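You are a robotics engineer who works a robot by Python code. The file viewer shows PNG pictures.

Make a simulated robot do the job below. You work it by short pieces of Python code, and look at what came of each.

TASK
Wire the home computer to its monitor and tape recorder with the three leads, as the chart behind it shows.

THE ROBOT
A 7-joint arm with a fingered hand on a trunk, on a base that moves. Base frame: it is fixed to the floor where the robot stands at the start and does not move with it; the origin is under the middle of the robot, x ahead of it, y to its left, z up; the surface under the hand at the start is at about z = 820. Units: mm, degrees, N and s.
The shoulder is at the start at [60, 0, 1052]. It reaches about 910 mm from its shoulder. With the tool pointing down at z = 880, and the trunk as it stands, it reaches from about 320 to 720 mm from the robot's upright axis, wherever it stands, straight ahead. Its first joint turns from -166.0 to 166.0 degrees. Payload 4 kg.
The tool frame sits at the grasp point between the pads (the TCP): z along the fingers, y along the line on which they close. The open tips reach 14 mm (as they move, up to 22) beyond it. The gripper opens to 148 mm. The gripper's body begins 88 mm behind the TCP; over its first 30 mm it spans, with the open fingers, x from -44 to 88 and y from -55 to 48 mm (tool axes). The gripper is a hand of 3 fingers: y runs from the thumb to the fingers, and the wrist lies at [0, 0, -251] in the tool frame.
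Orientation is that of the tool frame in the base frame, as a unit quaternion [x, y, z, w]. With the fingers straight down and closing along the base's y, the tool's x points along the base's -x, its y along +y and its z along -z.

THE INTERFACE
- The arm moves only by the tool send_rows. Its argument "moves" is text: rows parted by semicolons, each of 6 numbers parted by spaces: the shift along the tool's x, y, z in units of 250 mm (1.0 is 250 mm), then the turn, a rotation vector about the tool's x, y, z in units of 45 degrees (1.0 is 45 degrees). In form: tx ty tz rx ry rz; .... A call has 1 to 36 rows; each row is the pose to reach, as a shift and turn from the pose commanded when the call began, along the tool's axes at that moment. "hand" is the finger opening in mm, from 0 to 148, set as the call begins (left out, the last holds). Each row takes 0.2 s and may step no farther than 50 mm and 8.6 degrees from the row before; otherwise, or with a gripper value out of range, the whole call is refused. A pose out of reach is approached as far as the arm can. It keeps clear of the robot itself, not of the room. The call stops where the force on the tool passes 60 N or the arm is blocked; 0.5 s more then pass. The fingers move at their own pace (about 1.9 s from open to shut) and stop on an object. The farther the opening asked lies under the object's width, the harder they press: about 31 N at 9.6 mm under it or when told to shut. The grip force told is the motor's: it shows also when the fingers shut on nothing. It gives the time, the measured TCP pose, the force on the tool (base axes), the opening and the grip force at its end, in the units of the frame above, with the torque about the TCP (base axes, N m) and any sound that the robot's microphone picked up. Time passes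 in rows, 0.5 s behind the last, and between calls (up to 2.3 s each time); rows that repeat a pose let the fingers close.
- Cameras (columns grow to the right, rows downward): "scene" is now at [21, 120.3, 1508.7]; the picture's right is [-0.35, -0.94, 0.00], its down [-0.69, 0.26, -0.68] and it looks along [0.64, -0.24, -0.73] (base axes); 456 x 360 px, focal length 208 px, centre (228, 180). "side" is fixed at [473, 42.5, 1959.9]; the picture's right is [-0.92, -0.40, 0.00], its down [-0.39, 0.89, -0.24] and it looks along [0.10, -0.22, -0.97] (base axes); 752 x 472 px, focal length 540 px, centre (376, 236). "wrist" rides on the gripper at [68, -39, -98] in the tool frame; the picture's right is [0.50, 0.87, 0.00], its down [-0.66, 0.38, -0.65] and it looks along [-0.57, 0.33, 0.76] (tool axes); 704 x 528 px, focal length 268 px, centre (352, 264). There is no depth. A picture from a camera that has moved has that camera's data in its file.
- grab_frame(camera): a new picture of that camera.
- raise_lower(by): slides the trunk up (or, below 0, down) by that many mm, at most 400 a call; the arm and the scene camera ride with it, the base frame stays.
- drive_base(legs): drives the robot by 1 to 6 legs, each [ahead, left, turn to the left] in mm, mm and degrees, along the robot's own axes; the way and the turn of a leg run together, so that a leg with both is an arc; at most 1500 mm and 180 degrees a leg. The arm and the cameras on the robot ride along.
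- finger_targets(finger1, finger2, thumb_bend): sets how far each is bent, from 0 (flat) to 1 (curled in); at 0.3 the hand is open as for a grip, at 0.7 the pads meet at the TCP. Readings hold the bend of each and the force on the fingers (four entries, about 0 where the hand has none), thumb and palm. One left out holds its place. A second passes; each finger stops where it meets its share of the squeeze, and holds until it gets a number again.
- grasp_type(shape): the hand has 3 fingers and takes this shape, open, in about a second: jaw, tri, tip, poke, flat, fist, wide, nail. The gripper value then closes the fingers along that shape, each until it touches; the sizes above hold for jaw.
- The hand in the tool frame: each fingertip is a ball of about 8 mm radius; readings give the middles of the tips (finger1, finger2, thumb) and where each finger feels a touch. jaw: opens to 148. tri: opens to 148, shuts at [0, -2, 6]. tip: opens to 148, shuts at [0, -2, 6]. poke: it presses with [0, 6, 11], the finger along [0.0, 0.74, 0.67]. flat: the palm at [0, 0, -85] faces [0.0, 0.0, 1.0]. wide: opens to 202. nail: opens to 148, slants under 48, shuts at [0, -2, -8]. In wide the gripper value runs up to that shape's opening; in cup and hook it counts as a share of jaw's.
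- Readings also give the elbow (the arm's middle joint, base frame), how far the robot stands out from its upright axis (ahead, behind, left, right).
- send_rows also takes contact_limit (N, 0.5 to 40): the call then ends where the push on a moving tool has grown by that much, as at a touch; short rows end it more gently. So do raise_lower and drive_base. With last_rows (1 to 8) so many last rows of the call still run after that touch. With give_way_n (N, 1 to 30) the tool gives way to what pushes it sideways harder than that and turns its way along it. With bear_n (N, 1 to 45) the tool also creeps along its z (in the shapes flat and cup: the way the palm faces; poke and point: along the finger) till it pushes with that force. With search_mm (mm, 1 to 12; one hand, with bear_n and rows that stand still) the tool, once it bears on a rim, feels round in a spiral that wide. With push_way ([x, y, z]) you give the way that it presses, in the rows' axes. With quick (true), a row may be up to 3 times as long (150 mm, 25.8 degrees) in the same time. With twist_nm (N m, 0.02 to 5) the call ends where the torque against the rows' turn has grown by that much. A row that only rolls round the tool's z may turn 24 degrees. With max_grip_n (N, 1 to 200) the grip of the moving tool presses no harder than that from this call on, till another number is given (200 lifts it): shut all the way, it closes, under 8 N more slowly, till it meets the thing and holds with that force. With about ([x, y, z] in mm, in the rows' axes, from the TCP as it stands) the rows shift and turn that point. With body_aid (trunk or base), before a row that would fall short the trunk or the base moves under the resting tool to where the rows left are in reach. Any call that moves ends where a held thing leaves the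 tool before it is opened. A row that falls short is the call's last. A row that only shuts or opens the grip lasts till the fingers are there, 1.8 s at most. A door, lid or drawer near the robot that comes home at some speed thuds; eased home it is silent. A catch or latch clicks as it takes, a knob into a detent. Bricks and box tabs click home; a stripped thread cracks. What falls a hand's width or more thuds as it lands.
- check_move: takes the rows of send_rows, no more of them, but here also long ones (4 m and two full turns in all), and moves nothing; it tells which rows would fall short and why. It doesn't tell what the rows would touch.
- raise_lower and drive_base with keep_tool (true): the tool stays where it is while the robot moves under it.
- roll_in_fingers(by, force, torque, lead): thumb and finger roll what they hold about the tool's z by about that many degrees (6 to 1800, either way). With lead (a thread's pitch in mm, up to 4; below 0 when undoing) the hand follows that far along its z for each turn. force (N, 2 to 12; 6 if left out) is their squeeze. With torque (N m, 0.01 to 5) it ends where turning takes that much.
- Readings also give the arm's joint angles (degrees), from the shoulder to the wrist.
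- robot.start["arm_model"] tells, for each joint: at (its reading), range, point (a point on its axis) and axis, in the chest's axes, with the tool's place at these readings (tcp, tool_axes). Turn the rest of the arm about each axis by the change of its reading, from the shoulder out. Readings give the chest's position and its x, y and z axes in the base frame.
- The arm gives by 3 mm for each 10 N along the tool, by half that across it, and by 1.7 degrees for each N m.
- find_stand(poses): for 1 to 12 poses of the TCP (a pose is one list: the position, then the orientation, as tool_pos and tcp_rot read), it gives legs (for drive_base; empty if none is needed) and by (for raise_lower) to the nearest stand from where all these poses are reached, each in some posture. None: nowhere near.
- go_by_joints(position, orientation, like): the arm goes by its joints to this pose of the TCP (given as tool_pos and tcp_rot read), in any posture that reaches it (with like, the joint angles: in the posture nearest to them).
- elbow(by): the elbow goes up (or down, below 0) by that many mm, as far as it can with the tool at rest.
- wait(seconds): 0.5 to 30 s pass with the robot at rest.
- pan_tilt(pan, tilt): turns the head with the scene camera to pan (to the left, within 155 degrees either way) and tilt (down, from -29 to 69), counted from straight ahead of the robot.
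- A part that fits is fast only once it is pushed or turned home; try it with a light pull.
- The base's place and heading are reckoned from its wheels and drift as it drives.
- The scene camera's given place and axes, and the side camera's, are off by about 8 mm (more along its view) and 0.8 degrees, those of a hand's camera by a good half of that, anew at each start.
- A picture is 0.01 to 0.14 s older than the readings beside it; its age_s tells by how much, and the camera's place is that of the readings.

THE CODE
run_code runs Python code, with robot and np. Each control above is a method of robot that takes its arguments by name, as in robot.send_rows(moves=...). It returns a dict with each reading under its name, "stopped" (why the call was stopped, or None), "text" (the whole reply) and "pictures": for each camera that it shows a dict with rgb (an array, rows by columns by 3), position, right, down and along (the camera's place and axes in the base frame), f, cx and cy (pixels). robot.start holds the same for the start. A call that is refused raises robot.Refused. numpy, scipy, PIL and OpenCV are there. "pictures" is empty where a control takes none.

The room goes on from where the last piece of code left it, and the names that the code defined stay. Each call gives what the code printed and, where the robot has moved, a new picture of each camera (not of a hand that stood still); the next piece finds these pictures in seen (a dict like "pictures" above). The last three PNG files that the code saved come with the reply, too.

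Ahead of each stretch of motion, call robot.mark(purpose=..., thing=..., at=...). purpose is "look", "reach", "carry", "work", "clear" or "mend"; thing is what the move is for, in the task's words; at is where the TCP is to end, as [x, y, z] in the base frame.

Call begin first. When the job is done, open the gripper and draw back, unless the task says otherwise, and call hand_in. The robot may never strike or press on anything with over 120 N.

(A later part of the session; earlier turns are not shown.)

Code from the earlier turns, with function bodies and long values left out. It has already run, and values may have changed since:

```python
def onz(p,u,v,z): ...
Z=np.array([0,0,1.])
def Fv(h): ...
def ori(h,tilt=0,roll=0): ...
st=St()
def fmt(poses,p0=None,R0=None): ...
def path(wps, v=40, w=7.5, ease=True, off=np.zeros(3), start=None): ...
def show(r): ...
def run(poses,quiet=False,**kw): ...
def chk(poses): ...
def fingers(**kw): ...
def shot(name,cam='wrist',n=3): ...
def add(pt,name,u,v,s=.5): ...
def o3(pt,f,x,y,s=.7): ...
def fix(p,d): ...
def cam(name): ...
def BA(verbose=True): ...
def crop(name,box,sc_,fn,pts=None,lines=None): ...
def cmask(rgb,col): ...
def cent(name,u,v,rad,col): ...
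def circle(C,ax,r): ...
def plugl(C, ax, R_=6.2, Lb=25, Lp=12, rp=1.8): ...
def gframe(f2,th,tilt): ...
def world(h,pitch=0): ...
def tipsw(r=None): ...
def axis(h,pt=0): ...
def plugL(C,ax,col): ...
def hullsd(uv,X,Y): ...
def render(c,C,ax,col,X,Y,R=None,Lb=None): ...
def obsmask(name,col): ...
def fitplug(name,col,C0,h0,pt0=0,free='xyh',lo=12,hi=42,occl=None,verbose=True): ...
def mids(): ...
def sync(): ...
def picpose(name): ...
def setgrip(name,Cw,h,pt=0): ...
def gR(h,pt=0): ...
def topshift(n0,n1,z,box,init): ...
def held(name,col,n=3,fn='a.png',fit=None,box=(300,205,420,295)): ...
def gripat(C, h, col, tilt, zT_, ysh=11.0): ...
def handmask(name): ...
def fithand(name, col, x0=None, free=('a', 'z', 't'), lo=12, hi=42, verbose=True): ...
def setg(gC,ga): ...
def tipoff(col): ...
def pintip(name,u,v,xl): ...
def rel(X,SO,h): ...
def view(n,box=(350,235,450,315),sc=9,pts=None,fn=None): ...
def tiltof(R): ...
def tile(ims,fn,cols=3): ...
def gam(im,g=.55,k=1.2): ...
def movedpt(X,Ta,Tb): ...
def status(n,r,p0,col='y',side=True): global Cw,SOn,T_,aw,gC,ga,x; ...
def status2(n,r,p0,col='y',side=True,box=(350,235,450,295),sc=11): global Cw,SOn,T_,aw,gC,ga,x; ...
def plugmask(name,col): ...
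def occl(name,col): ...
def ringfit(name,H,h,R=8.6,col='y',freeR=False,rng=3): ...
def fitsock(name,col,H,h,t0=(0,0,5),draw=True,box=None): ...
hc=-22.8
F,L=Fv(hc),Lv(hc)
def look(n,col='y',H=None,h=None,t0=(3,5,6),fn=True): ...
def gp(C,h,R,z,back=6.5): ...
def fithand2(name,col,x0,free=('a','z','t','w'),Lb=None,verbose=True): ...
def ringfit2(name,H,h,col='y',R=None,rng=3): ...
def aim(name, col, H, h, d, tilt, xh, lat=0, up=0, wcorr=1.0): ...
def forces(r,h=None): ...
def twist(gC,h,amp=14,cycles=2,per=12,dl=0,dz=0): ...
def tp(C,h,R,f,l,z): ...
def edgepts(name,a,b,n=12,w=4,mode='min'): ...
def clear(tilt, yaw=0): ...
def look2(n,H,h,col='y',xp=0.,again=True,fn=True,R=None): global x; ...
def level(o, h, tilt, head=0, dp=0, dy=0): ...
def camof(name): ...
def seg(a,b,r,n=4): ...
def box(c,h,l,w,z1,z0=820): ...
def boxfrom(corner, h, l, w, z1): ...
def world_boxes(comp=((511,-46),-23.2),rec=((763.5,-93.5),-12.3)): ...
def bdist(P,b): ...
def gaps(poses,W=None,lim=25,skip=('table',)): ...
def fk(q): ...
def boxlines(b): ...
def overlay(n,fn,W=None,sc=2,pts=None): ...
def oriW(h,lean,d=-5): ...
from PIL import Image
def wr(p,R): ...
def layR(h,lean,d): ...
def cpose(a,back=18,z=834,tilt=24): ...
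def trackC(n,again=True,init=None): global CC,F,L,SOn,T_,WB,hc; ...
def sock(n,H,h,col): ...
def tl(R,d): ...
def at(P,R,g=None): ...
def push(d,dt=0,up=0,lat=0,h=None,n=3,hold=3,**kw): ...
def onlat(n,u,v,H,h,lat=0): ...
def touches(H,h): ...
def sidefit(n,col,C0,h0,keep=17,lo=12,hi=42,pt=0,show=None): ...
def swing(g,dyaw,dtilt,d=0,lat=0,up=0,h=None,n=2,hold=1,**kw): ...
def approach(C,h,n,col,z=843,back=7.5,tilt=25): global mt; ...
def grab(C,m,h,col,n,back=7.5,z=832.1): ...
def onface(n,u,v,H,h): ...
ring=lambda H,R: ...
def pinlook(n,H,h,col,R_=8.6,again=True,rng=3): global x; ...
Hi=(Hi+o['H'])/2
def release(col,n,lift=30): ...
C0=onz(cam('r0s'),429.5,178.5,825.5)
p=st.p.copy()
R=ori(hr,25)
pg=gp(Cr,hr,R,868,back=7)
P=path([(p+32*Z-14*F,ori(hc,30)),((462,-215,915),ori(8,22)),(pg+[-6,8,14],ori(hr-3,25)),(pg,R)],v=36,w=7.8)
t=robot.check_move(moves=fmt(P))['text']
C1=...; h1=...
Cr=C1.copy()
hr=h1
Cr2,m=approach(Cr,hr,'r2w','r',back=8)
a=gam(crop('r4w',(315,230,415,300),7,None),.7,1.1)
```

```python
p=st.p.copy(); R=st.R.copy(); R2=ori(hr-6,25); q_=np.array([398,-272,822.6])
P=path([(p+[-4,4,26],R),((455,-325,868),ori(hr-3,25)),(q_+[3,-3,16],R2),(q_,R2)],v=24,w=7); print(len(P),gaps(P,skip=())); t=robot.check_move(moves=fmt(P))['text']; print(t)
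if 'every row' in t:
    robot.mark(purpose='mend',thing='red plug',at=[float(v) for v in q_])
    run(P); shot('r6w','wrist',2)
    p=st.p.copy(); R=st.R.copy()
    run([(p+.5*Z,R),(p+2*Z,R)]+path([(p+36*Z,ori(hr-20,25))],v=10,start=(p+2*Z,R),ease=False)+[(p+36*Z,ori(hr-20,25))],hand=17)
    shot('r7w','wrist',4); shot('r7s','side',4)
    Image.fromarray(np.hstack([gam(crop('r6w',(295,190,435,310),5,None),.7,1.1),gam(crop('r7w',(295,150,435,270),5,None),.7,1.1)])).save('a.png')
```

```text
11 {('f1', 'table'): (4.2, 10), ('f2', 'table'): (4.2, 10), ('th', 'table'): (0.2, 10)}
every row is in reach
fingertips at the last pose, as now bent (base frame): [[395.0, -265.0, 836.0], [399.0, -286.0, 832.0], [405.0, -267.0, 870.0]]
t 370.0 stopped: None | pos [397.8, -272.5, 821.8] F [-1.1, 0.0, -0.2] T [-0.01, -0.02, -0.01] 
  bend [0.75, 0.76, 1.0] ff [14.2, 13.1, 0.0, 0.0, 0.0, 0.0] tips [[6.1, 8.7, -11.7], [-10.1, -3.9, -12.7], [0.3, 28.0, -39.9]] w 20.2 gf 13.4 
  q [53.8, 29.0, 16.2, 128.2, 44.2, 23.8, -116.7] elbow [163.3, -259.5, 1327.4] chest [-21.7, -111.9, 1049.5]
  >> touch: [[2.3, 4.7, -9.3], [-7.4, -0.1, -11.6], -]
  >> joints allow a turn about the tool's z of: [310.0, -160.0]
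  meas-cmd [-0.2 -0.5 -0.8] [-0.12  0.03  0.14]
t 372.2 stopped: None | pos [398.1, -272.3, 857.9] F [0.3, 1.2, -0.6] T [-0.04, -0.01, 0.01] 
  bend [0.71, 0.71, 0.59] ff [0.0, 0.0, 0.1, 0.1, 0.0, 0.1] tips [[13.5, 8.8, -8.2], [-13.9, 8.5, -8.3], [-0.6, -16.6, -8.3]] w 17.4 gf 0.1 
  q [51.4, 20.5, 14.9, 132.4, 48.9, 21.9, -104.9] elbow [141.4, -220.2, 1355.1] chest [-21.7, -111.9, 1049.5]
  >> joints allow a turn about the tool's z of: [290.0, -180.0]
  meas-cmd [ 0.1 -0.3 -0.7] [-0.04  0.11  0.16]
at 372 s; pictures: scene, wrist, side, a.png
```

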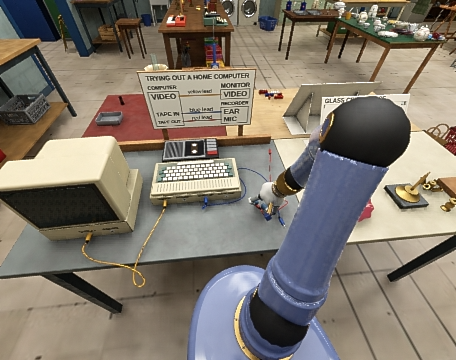

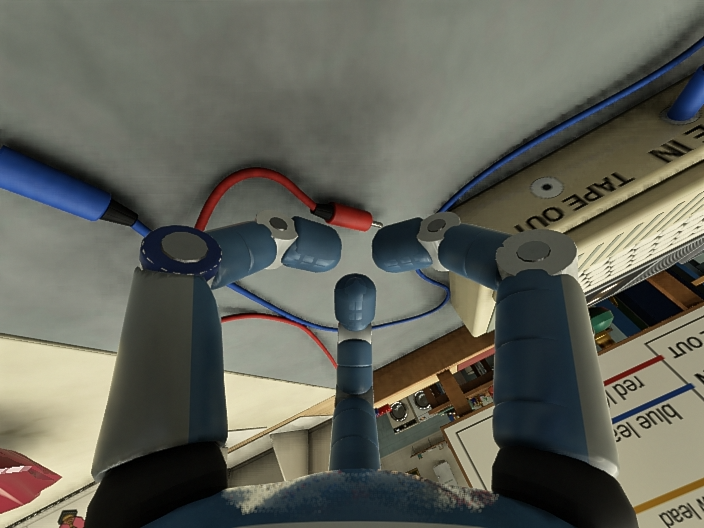

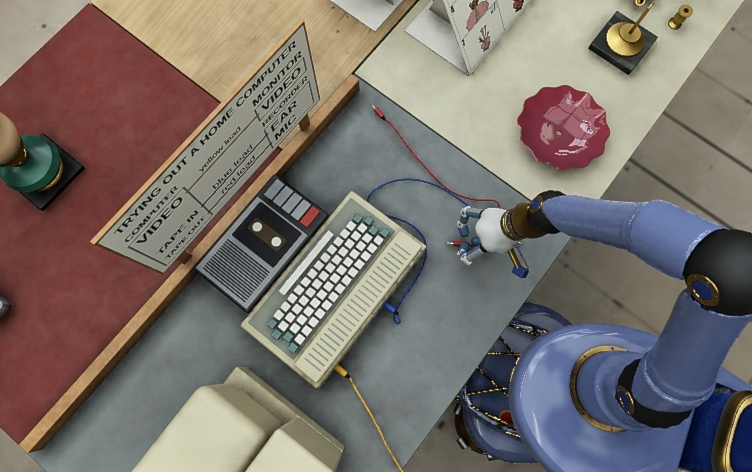

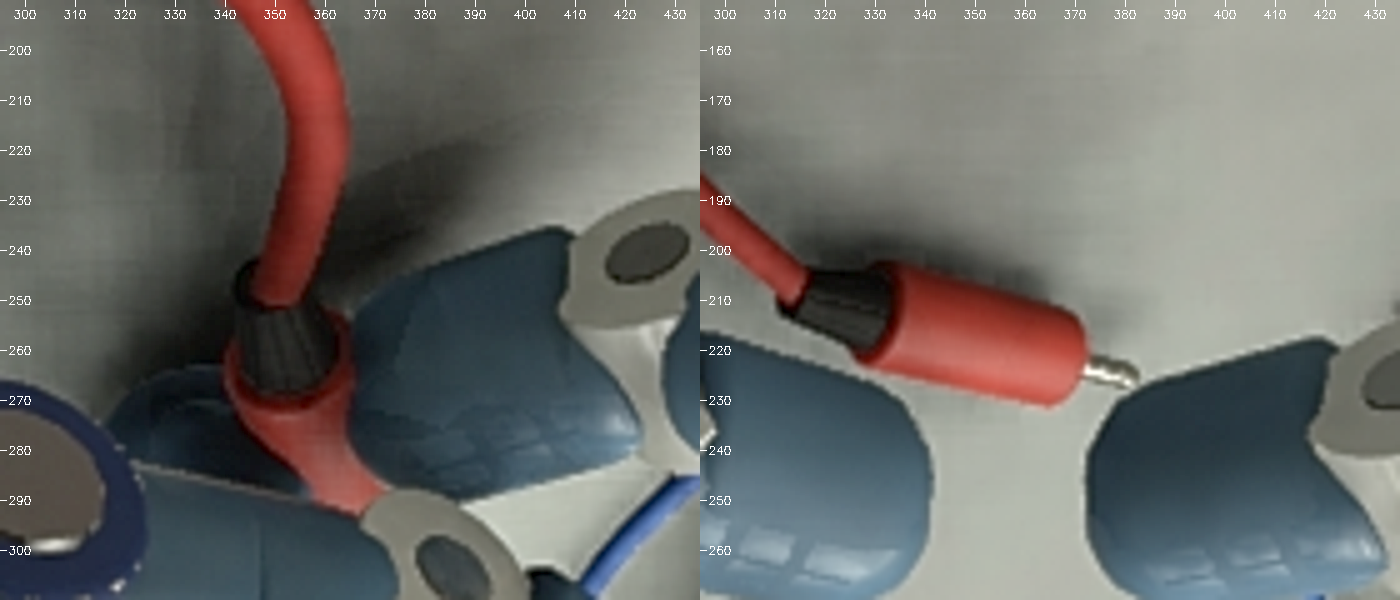

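```python
Cr,hr,_=fitplug('r7w','r',onz(cam('r7w'),350,217,825.5),22,0,'xyh',10,60)
robot.mark(purpose='reach',thing='red plug',at=[float(v) for v in gp(Cr,hr,ori(hr,25),832,6.5)])
fingers(thumb_bend=1.0)
if st.r['bend'][2]<.97: fingers(thumb_bend=1.0)
mt=np.mean(np.array(st.r['fingertips'])[:2],0); pp,RR=picpose('r7w'); R=ori(hr,25); e=st.p-pp
t1=gp(Cr,hr,R,843,6.5)+e; t2=gp(Cr,hr,R,832.3,6.5)+e; Rc=R@RR.T@st.R
run(path([(t1,Rc),(t2,Rc)],v=10,ease=False)+[(t2,Rc)]); shot('r8w','wrist',4)
print(rel(np.mean(tipsw(st.r)[:2],0),Cr,hr))
Image.fromarray(np.hstack([gam(crop('r8w',(315,230,415,300),7,None),.7,1.1),gam(crop('b3w',(315,230,415,300),7,None),.7,1.1)])).save('a.png')
```

```text
r7w {'x': 409.94, 'y': -268.48, 'z': 825.5, 'h': 20.45, 'p': 0.0, 'R': 5.5, 'L': 26.0} rms 0.13
t 373.3 stopped: None | pos [398.1, -272.3, 857.8] F [0.0, 0.8, -0.2] T [-0.01, 0.02, -0.02] 
  bend [0.71, 0.71, 1.0] ff [0.0, 0.1, 0.1, 0.1, 0.0, 0.0] tips [[13.8, 7.8, -7.6], [-13.8, 9.0, -8.4], [0.2, 27.8, -38.6]] w 23.6 gf 0.0 
  q [51.3, 20.5, 14.9, 132.4, 48.9, 21.9, -104.9] elbow [141.4, -220.2, 1355.1] chest [-21.7, -111.9, 1049.5]
  >> mean force: [-0.02, -0.09, 0.39]
t 374.7 stopped: None | pos [400.1, -273.2, 821.6] F [0.1, 0.4, 0.1] T [0.0, 0.02, 0.01] 
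  bend [0.71, 0.71, 1.0] ff [0.1, 0.0, 0.0, 0.0, 0.0, 0.0] tips [[14.3, 9.2, -7.7], [-13.8, 9.0, -8.4], [-0.4, 27.9, -38.2]] w 24.7 gf 0.1 
  q [56.3, 27.3, 20.9, 133.2, 56.6, 14.3, -113.4] elbow [152.5, -257.2, 1334.4] chest [-21.7, -112.0, 1049.5]
  >> joints allow a turn about the tool's z of: [300.0, -180.0]
  meas-cmd [ 0.83 -1.5  -0.98] [0.18 0.   0.29]
[-6.03 -0.75  7.24]
at 375 s; pictures: scene, wrist, side, a.png
```

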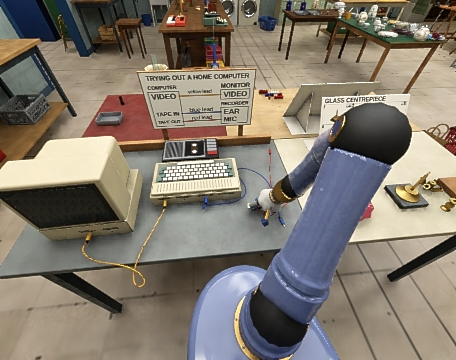

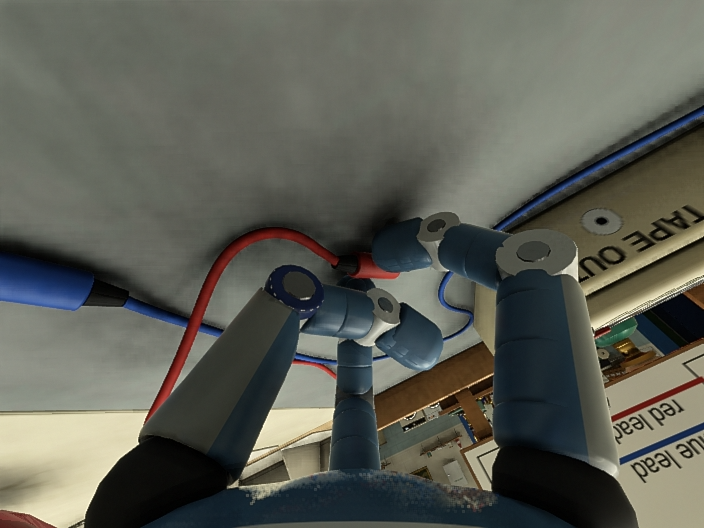

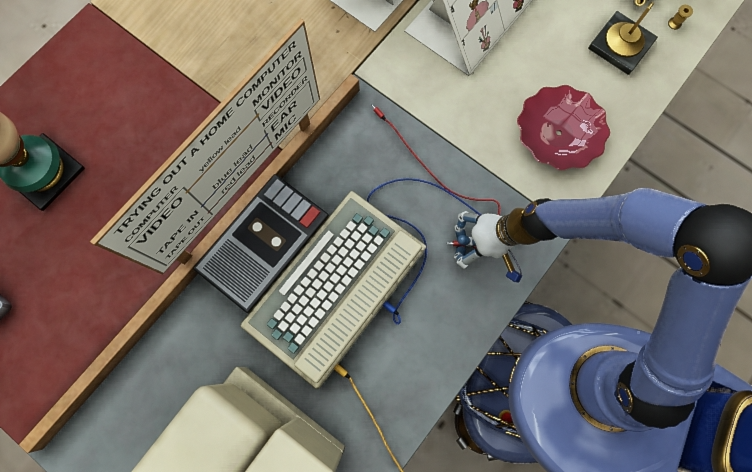

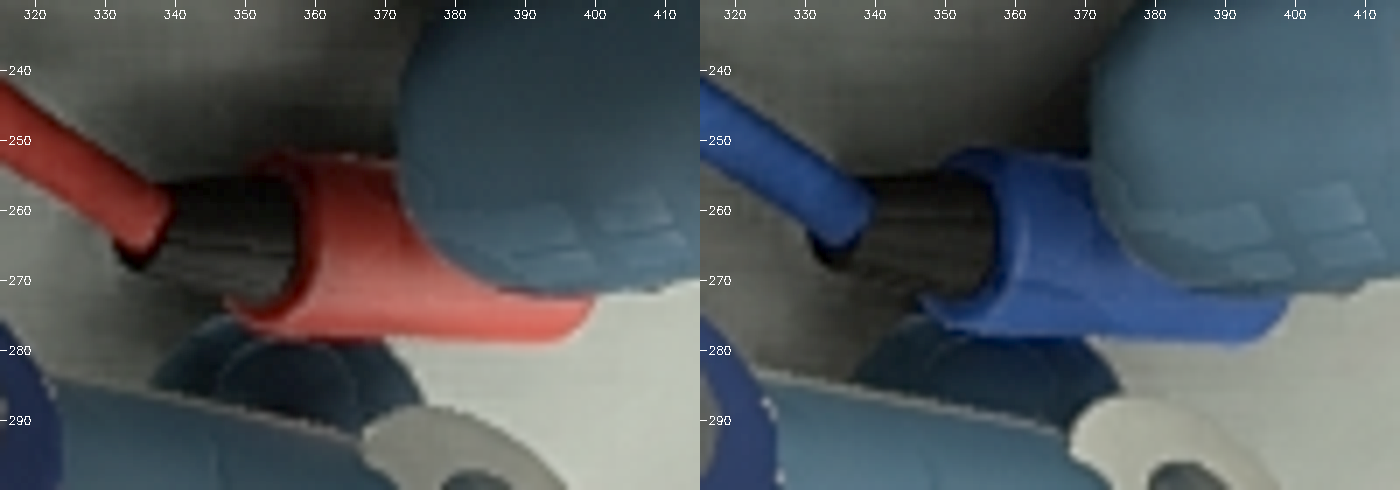

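```python
fingers(finger1=1.0,finger2=1.0); forces(st.r,hr); shot('r9w','wrist',4)
x,gC,ga,Cw,aw=fithand2('r9w','r',dict(a=7,z=-4,t=15))
Image.fromarray(gam(crop('r9w',(315,230,425,300),8,None,lines=plugL(Cw,aw,'r')),.7,1.1)).save('a.png')
Hi=Hi+1.2*F+.3*L+.4*Z
for n,uv in (('r8w',(601,222)),('r7w',(547,187)),('b9w',(320,348))): print(n,rel(onface(n,*uv,Hi,hc),Hi,hc))
```

```text
t 375.7 stopped: None | pos [400.0, -273.1, 821.7] F [0.0, -0.4, -0.4] T [-0.01, -0.02, -0.05] 
  bend [0.74, 0.74, 1.0] ff [12.5, 12.7, 0.1, 0.1, 0.1, 0.0] tips [[11.3, 1.2, -9.0], [-11.0, 1.3, -9.3], [-0.4, 27.9, -38.2]] w 27.3 gf 12.5 
  q [56.3, 27.3, 20.9, 133.2, 56.5, 14.3, -113.3] elbow [152.5, -257.2, 1334.4] chest [-21.7, -111.9, 1049.5]
  >> mean force: [-0.02, 0.14, -0.12]
  >> touch: [[4.6, 1.0, -4.8], [-4.3, 0.8, -5.5], -]
 F [-0.14 -0.37 -0.4 ] mean [ 0.03  0.14 -0.12]
r9w {'x': 0.0, 'a': 7.15, 'z': -2.98, 't': 17.32, 'w': 1.37, 'L': 26.0, 'R': 5.5} rms 0.186
r8w [  0.   -85.22   1.15]
r7w [  0.   -84.77   0.24]
b9w [ -0.   -81.09   0.61]
at 376 s; pictures: scene, wrist, side, a.png
```

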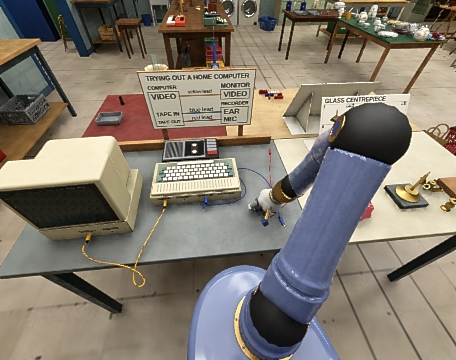

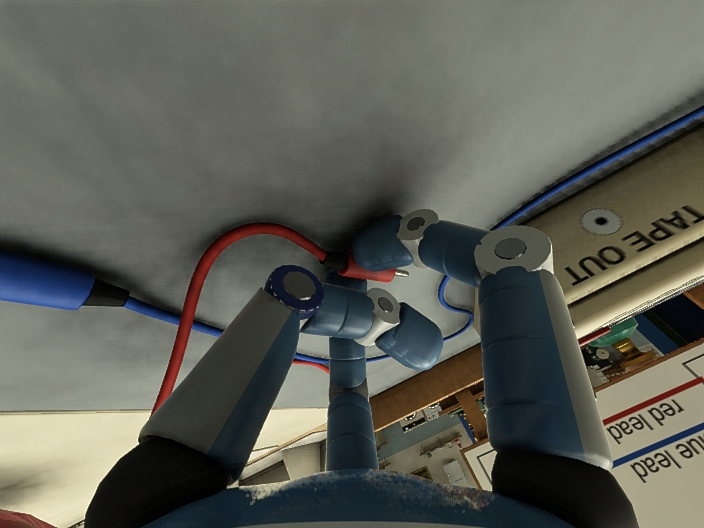

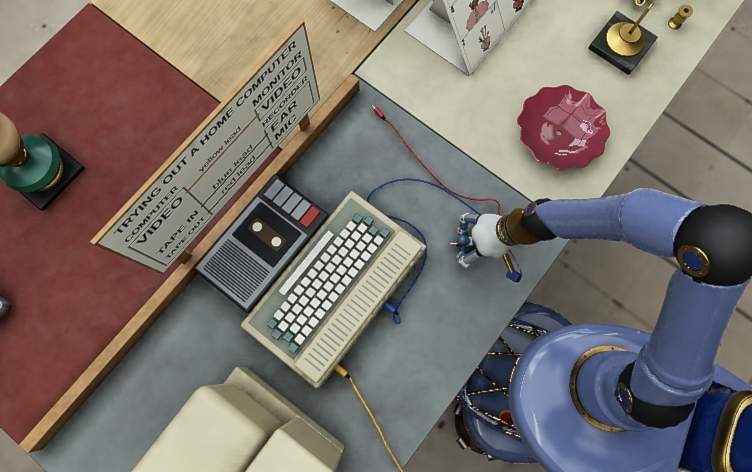

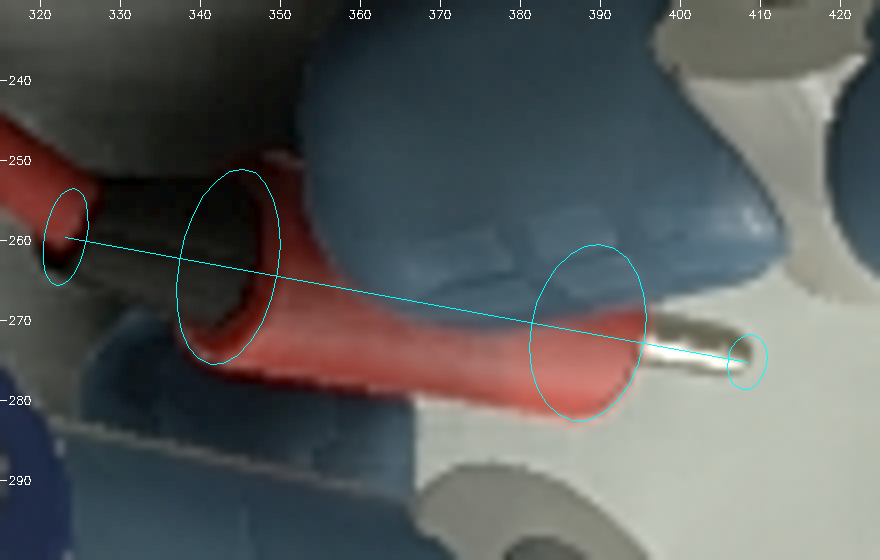

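```python
Ho=Hi-84.5*L
tipg=gC+ga*26.7; Rg=ori(hc-.5,21); pre=Ho-12*F-Rg@tipg
p=st.p.copy()
wp=[(p+[0,3,20],ori(hr-2,23)),((412,-190,848),ori(-4,20)),(pre-12*F+2*Z,Rg),(pre,Rg)]
P=path(wp,v=24,w=7.5); print(len(P),pre,gaps(P,skip=())); t=robot.check_move(moves=fmt(P))['text']; print(t)
if 'every row' in t:
    robot.mark(purpose='carry',thing='red plug',at=[float(v) for v in pre])
    run(P)
    o=pinlook('r10w',Ho,hc,'r',8.5,rng=4)
```

```text
9 [ 440.48 -155.    836.83] {('f1', 'table'): (13.6, 0), ('f2', 'table'): (13.6, 0), ('th', 'table'): (10.1, 0), ('f1', 'comp'): (17.0, 8), ('f1', 'comprear'): (19.0, 8), ('f2', 'comp'): (17.6, 8), ('f2', 'comprear'): (19.6, 8), ('th', 'comp'): (22.5, 8), ('th', 'comprear'): (21.6, 8)}
every row is in reach
fingertips at the last pose, as now bent (base frame): [[441.0, -144.0, 845.0], [435.0, -165.0, 845.0], [452.0, -158.0, 883.0]]
t 378.1 stopped: None | pos [440.7, -155.4, 835.1] F [-0.1, 0.4, 0.3] T [-0.03, 0.01, 0.0] 
  bend [0.74, 0.74, 1.0] ff [12.5, 12.5, 0.1, 0.0, 0.0, 0.0] tips [[11.3, 1.2, -9.0], [-10.3, 1.7, -9.2], [0.3, 27.7, -37.7]] w 26.7 gf 12.2 
  q [-14.4, 22.1, -20.6, 135.6, 49.7, 4.6, -37.5] elbow [195.8, -85.6, 1347.9] chest [-21.7, -111.9, 1049.5]
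  >> touch: [[5.2, 0.9, -3.5], [-5.2, 2.1, -5.1], -]
  >> joints allow a turn about the tool's z of: [240.0, -260.0]
  meas-cmd [ 0.22 -0.4  -1.73] [-0.09  0.15 -0.02]
r10w {'x': 0.0, 'a': 7.4, 'z': -3.0, 't': 12.44, 'w': 2.5, 'L': 26.0, 'R': 5.5} rms 0.169
 ring vs H [ 0.05  0.1  -0.03] q 17.0 | tip rel ring [-12.03   0.48   0.81] yaw 2.0 pitch 8.5 | face ahead 44.3 tilt 21.0
at 378 s; pictures: scene, wrist, side, a.png
```

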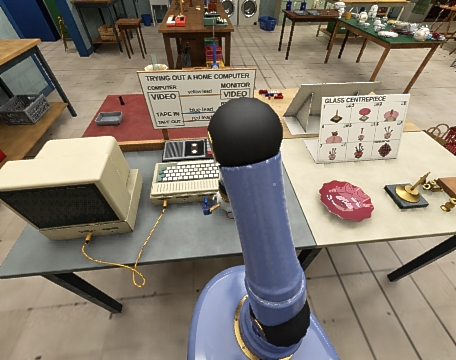

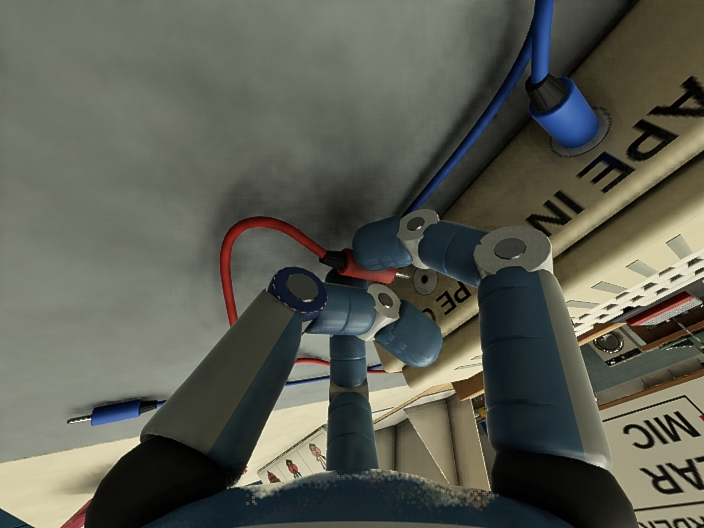

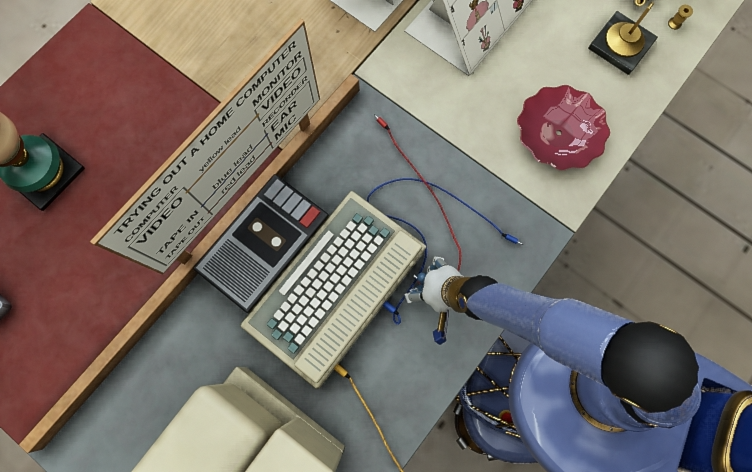

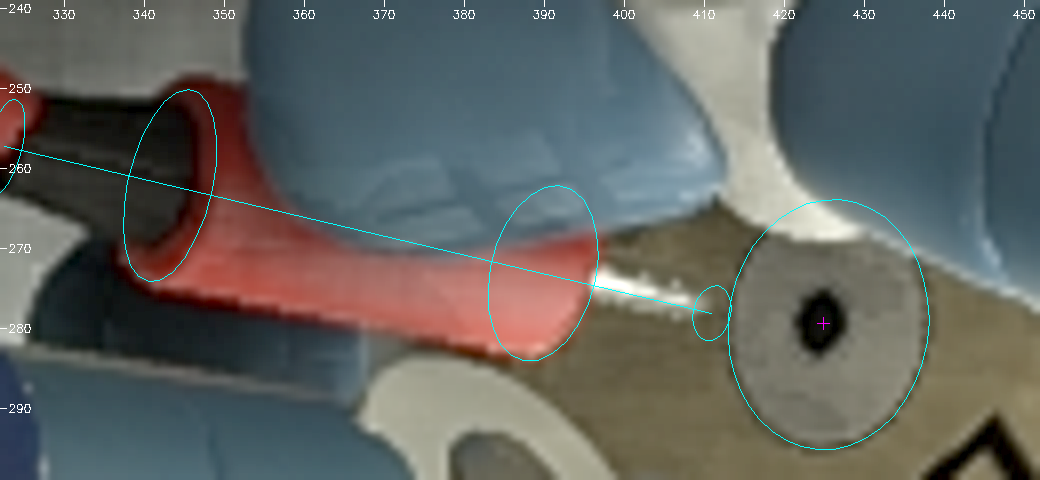

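```python
Ho=o['H']; robot.mark(purpose='work',thing='red plug',at=[float(v) for v in st.p+34*F+4*Z])
swing(o['gT'],-.8,0,d=9,lat=-.4,up=-.5,n=3,hold=2)
o=pinlook('r11w',Ho,hc,'r',8.5)
```

```text
t 379.1 stopped: None | pos [448.9, -157.6, 835.0] F [0.5, 0.3, 0.1] T [0.01, -0.01, -0.01] 
  bend [0.74, 0.74, 1.0] ff [12.5, 12.6, 0.0, 0.0, 0.0, 0.0] tips [[11.3, 1.2, -9.0], [-10.3, 1.7, -9.2], [0.3, 27.7, -37.7]] w 26.7 gf 12.8 
  q [-15.6, 23.4, -22.2, 133.9, 49.4, 5.6, -36.5] elbow [202.9, -78.0, 1346.4] chest [-21.7, -111.8, 1049.5]
  >> mean force: [-0.13, 0.1, -0.19]
  >> touch: [[4.5, 0.2, -3.5], [-5.1, 2.1, -5.0], -]
  >> joints allow a turn about the tool's z of: [230.0, -250.0]
  meas-cmd [-0.31 -0.47 -1.33] [0.01 0.13 0.22]
 F [0.41 0.41 0.1 ] mean [-0.15  0.07 -0.19]
r11w {'x': 0.0, 'a': 7.45, 'z': -3.04, 't': 11.91, 'w': 2.85, 'L': 26.0, 'R': 5.5} rms 0.174
 ring vs H [ 0.81 -0.15  1.46] q 15.6 | tip rel ring [-3.3   0.68  0.49] yaw 1.9 pitch 9.1 | face ahead 35.5 tilt 21.0
at 379 s; pictures: scene, wrist, side, a.png
```

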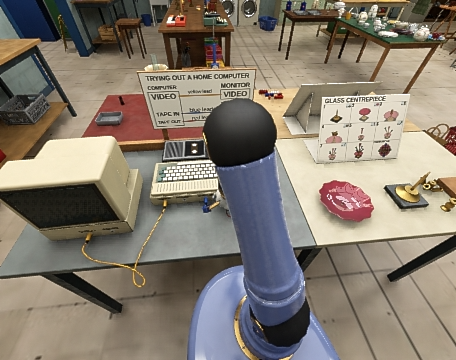

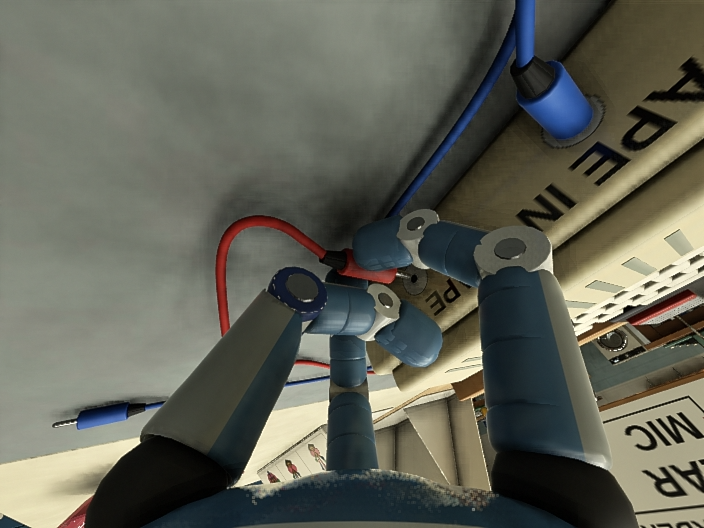

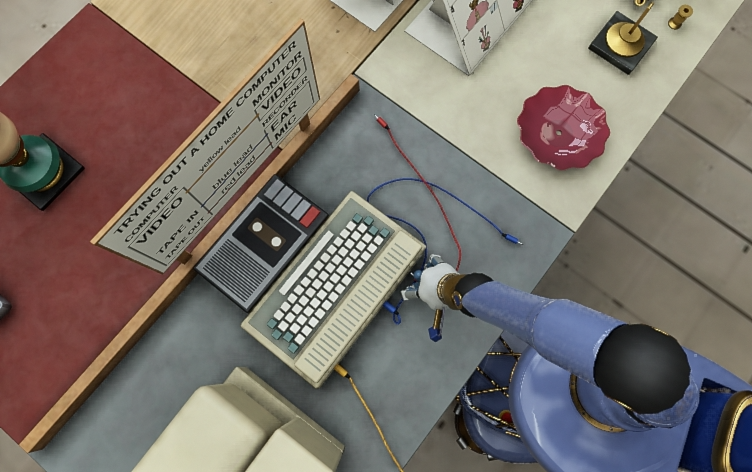

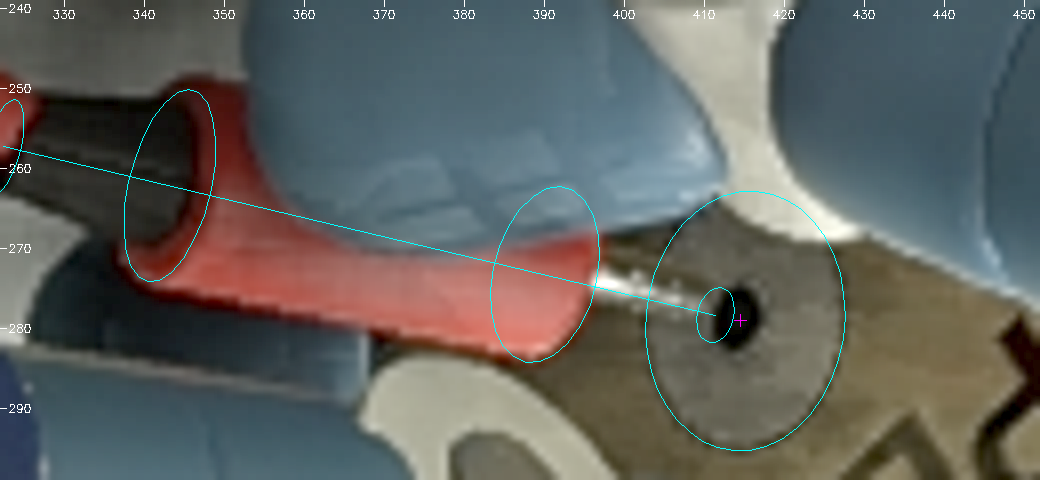

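```python
Ho=(Ho+o['H'])/2; gPin=np.array([0,1.2,-4.3])
push(8.5,0,up=.7,lat=-.3,n=5,hold=2,contact_limit=4)
o=pinlook('r12w',Ho,hc,'r',8.5)
```

```text
t 380.7 stopped: None | pos [458.0, -160.1, 836.3] F [-2.3, 0.5, -2.0] T [0.0, 0.01, 0.03] 
  bend [0.74, 0.74, 1.0] ff [13.3, 13.2, 0.0, 0.1, 0.1, 0.0] tips [[11.3, 1.2, -9.0], [-11.3, 0.4, -9.3], [-0.2, 28.5, -38.3]] w 26.7 gf 13.4 
  q [-16.6, 24.3, -23.7, 132.3, 48.8, 7.0, -35.7] elbow [203.8, -75.2, 1344.5] chest [-21.8, -111.9, 1049.5]
  >> mean force: [-1.83, 0.49, -1.12]
  >> touch: [[4.7, 0.3, -4.2], [-5.3, 1.3, -4.8], -]
  >> joints allow a turn about the tool's z of: [230.0, -250.0]
  meas-cmd [ 0.62 -0.61 -0.73] [0.01 0.13 0.22]
 F [-2.35 -0.07 -2.  ] mean [-1.89  0.03 -1.12]
r12w {'x': 0.0, 'a': 6.82, 'z': -3.39, 't': 14.36, 'w': -0.4, 'L': 26.0, 'R': 5.5} rms 0.176
 ring vs H [-0.26 -0.27 -0.1 ] q 12.5 | tip rel ring [ 4.84 -1.44  0.25] yaw -1.4 pitch 6.7 | face ahead 26.8 tilt 21.0
at 381 s; pictures: scene, wrist, side, a.png
```

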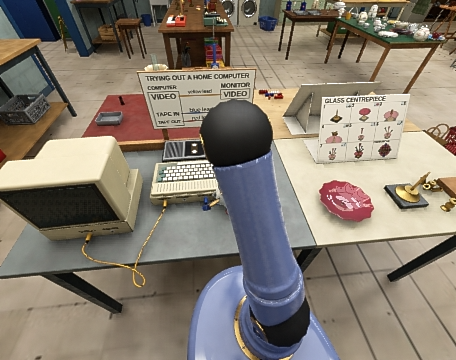

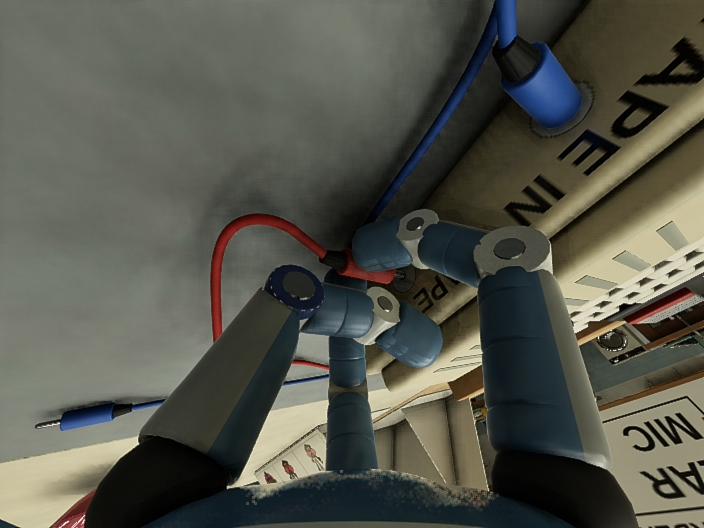

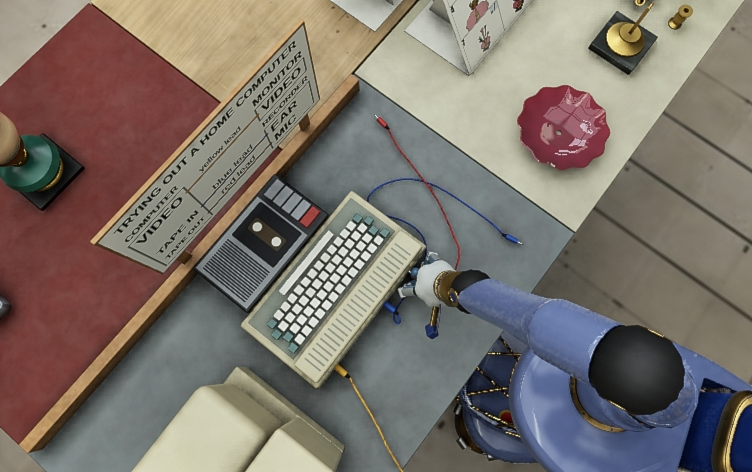

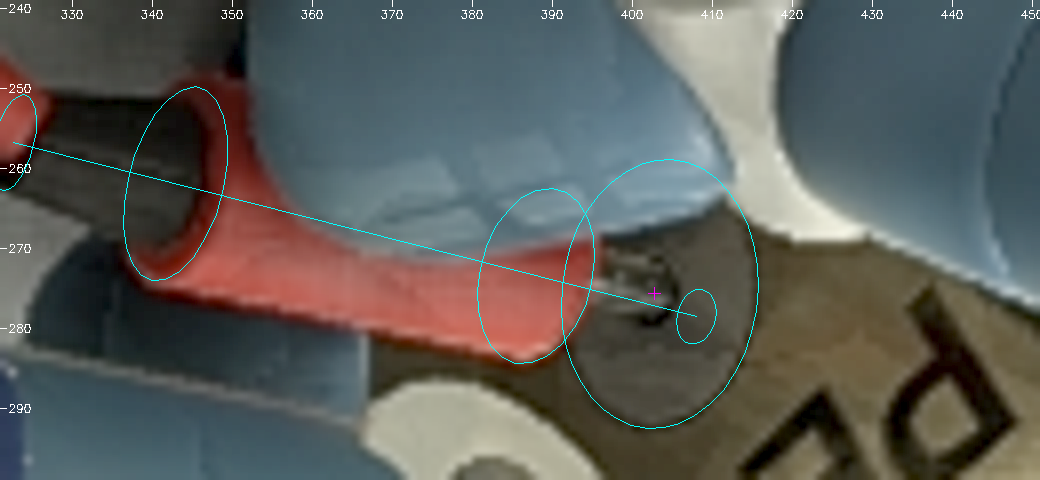

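```python
push(3.5,5,up=2.6,lat=-.2,n=3,hold=0,quiet=True)
push(7.5,4,up=-.3,n=5,hold=3)
o=pinlook('r13w',Ho,hc,'r',8.5)
```

```text
F [-2.06  0.82 -2.4 ] mean [0. 0. 0.]
t 383.5 stopped: None | pos [467.5, -161.9, 839.4] F [-6.8, 2.3, -0.5] T [-0.02, 0.0, 0.0] 
  bend [0.75, 0.74, 1.0] ff [14.2, 14.3, 0.1, 0.0, 0.0, 0.0] tips [[10.6, -2.1, -9.2], [-11.2, -1.8, -10.4], [0.0, 28.5, -38.2]] w 28.0 gf 13.7 
  q [14.5, 23.1, 11.6, 137.2, 45.6, -13.4, -36.7] elbow [198.8, -144.5, 1348.5] chest [-22.1, -111.7, 1050.1]
  >> mean force: [-7.33, 1.84, -1.32]
  >> touch: [[5.5, -1.8, -4.4], [-6.0, -1.9, -5.9], -]
  >> joints allow a turn about the tool's z of: [280.0, -300.0]
  meas-cmd [-1.17  0.61 -0.18] [-0.11  0.12 -0.04]
 F [-7.15  0.58 -0.5 ] mean [-7.56  0.01 -1.32]
r13w {'x': 0.0, 'a': 2.25, 'z': -4.18, 't': 28.0, 'w': -2.14, 'L': 26.0, 'R': 5.5} rms 0.199
 ring vs H [-1.09 -1.34 -0.24] q 8.5 | tip rel ring [ 8.94 -1.46  0.44] yaw -3.4 pitch 1.9 | face ahead 17.6 tilt 29.9
at 384 s; pictures: scene, wrist, side, a.png
```

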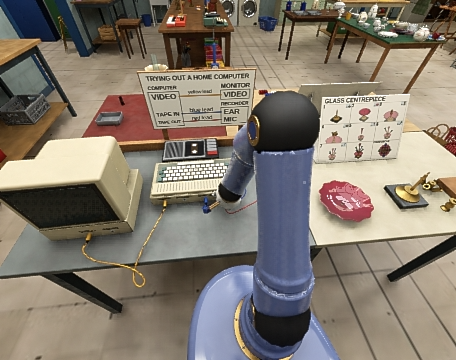

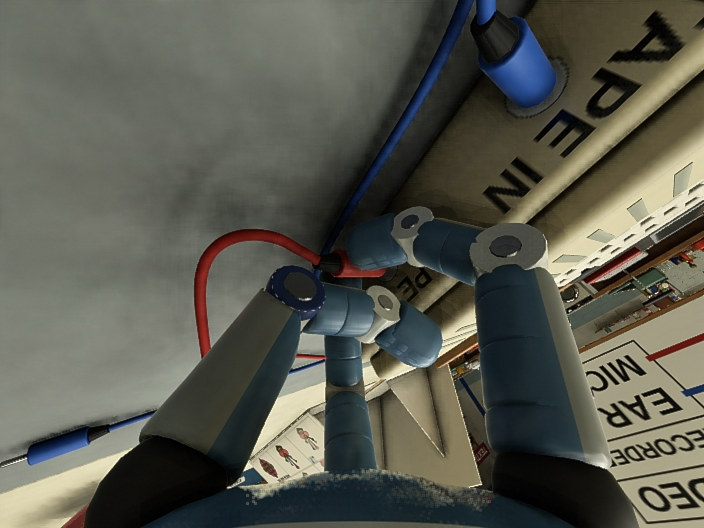

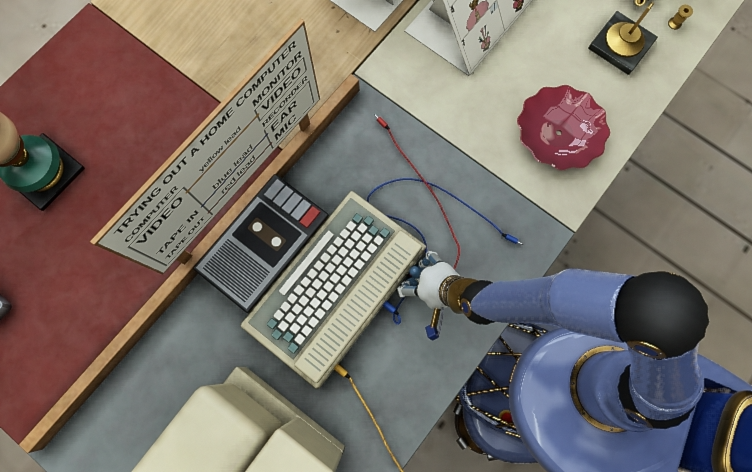

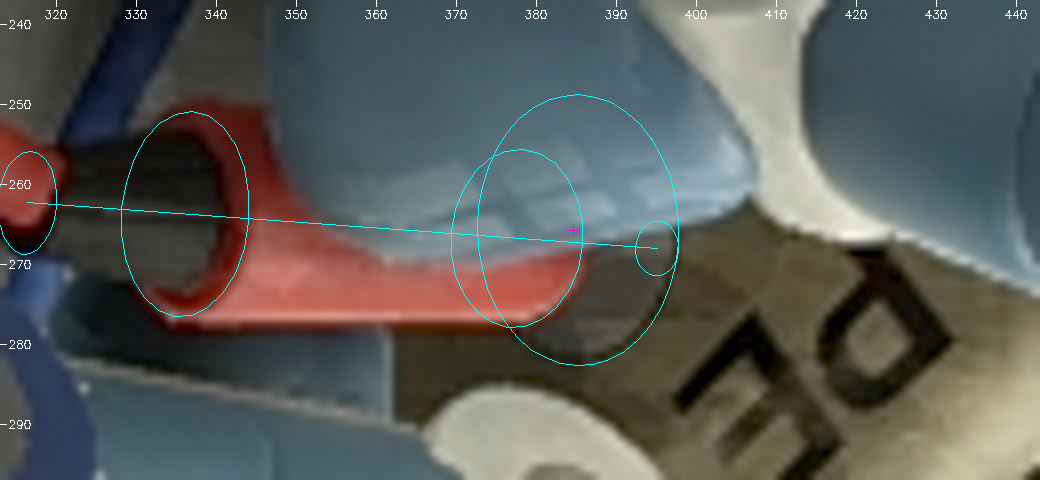

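```python
push(9,6,up=-.7,lat=-.2,n=7,hold=3)
o=pinlook('r14w',Ho,hc,'r',8.5)
```

```text
t 385.6 stopped: None | pos [475.0, -163.9, 838.6] F [-10.5, 0.3, -1.0] T [0.0, 0.01, -0.01] 
  bend [0.75, 0.75, 1.0] ff [14.1, 16.6, 0.0, 0.0, 0.0, 0.0] tips [[10.9, -2.7, -10.2], [-11.1, -1.8, -10.8], [0.0, 28.5, -38.2]] w 28.6 gf 15.5 
  q [21.5, 25.5, 19.6, 139.8, 34.9, -23.9, -27.6] elbow [208.3, -164.8, 1340.6] chest [-22.7, -110.3, 1050.6]
  >> mean force: [-10.38, 1.1, -0.96]
  >> touch: [[5.8, -3.2, -5.7], [-7.0, -3.9, -7.3], -]
  >> joints allow a turn about the tool's z of: [280.0, -300.0]
  >> heard: snap
  meas-cmd [-2.68  1.08 -0.74] [0.07 0.22 0.21]
 F [-10.26  -2.26  -1.  ] mean [-10.34  -1.45  -0.96]
r14w {'x': 0.0, 'a': 0.21, 'z': -5.51, 't': 33.38, 'w': -2.81, 'L': 26.0, 'R': 5.5} rms 0.196
 ring vs H [-0.51 -0.12 -0.84] q 8.3 | tip rel ring [13.76 -1.96  0.25] yaw -4.0 pitch 2.5 | face ahead 9.8 tilt 35.9
at 386 s; pictures: scene, wrist, side, a.png
```

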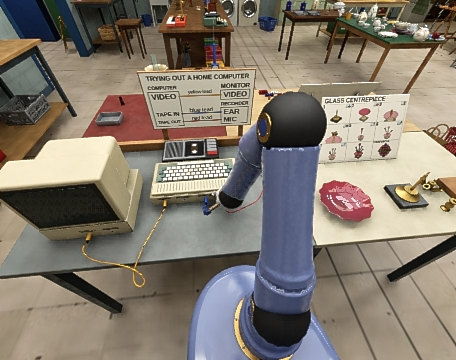

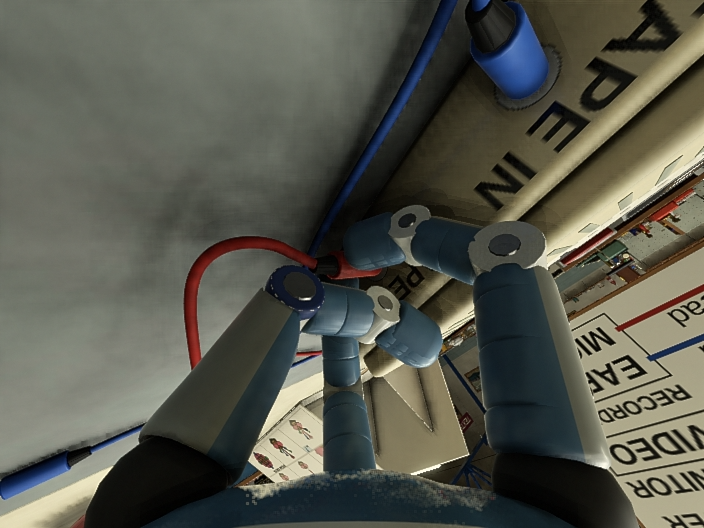

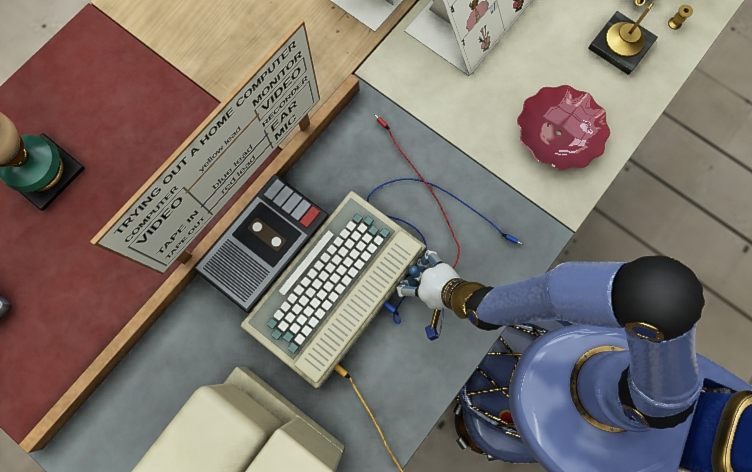

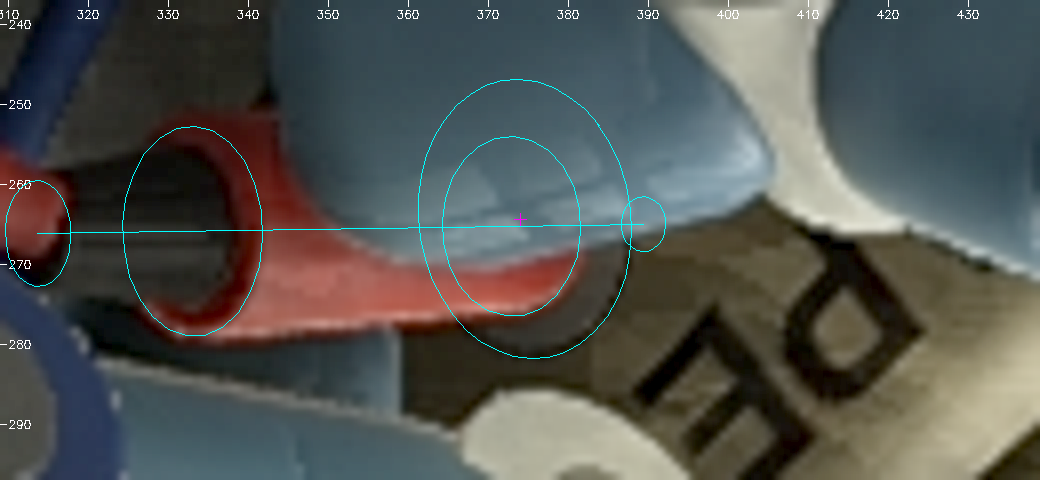

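```python
push(-12,-2,up=-.5,n=4,hold=3)
o=pinlook('r15w',Ho,hc,'r',8.5)
robot.mark(purpose='clear',thing='red plug',at=[float(v) for v in st.p+27*Z-14*F])
release('r','r16w')
trackC('r16s')
crop('c7w',(520,0,704,140),6,'b.png'); crop('c7s',(285,250,425,390),7,'c.png')
```

```text
t 387.1 stopped: None | pos [468.6, -162.2, 838.2] F [3.5, -2.1, -0.4] T [0.01, 0.04, 0.0] 
  bend [0.73, 0.73, 1.0] ff [14.1, 15.5, 0.1, 0.0, 0.0, 0.1] tips [[11.7, 2.4, -7.4], [-11.1, 1.6, -7.6], [0.2, 28.1, -37.7]] w 27.0 gf 15.2 
  q [20.9, 24.5, 18.9, 140.2, 36.0, -21.8, -28.3] elbow [203.8, -161.4, 1344.2] chest [-21.5, -110.7, 1050.9]
  >> mean force: [2.93, -1.33, -0.38]
  >> touch: [[5.3, 1.3, -4.0], [-5.8, 0.6, -5.3], -]
  >> joints allow a turn about the tool's z of: [280.0, -300.0]
  meas-cmd [ 2.67 -0.16 -0.41] [ 0.19 -0.35  0.25]
 F [ 3.9  -1.19 -0.4 ] mean [ 3.17 -0.58 -0.38]
r15w {'x': 0.0, 'a': 5.93, 'z': -2.63, 't': 31.78, 'w': -3.63, 'L': 26.0, 'R': 5.5} rms 0.205
 ring vs H [-0.33 -0.79  0.4 ] q 7.5 | tip rel ring [13.57 -2.7   0.21] yaw -4.8 pitch 2.5 | face ahead 16.4 tilt 34.3
t 387.9 stopped: None | pos [468.5, -162.2, 838.4] F [-0.1, 0.3, 1.8] T [0.02, 0.04, -0.01] 
  bend [0.73, 0.73, 1.0] ff [7.8, 8.2, 0.0, 0.0, 0.0, 0.1] tips [[11.7, 2.4, -7.4], [-11.1, 1.7, -7.9], [0.2, 28.1, -37.7]] w 27.1 gf 8.0 
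  q [20.9, 24.5, 18.8, 140.1, 36.1, -21.6, -28.5] elbow [203.1, -157.6, 1344.6] chest [-21.9, -110.6, 1050.9]
  >> mean force: [0.57, -0.87, 1.25]
  >> touch: [[5.2, 0.5, -4.9], [-5.1, 1.0, -6.0], -]
  >> joints allow a turn about the tool's z of: [280.0, -300.0]
  meas-cmd [ 1.12  0.24 -0.21] [ 0.08 -0.16  0.13]
t 389.4 stopped: stopped in row 6: the held thing left the tool; the commanded pose is now the measured one | pos [461.9, -160.7, 850.4] F [0.3, 0.8, 1.2] T [0.03, -0.02, -0.01] 
  bend [0.75, 0.75, 1.0] ff [0.0, 0.1, 0.0, 0.1, 0.0, 0.0] tips [[8.6, 0.5, -9.5], [-8.7, 1.5, -9.8], [0.5, 27.2, -37.7]] w 23.8 gf 0.0 
  q [20.0, 21.5, 18.1, 141.2, 37.5, -19.8, -29.1] elbow [189.1, -154.2, 1349.9] chest [-22.0, -110.5, 1050.9]
  >> joints allow a turn about the tool's z of: [280.0, -300.0]
  >> stopped in row 6: the held thing left the tool; the commanded pose is now the measured one
  meas-cmd [0. 0. 0.] [0. 0. 0.]
 F [0.08 0.85 1.2 ] mean [0. 0. 0.]
shift [ 67.34 -24.97   3.82] err 0.027
centre [602.83 -75.17] hc -14.033873010161646 VIDEO [543.41  68.69 842.3 ]
at 389 s; pictures: scene, wrist, side, a.png, b.png, c.png
```

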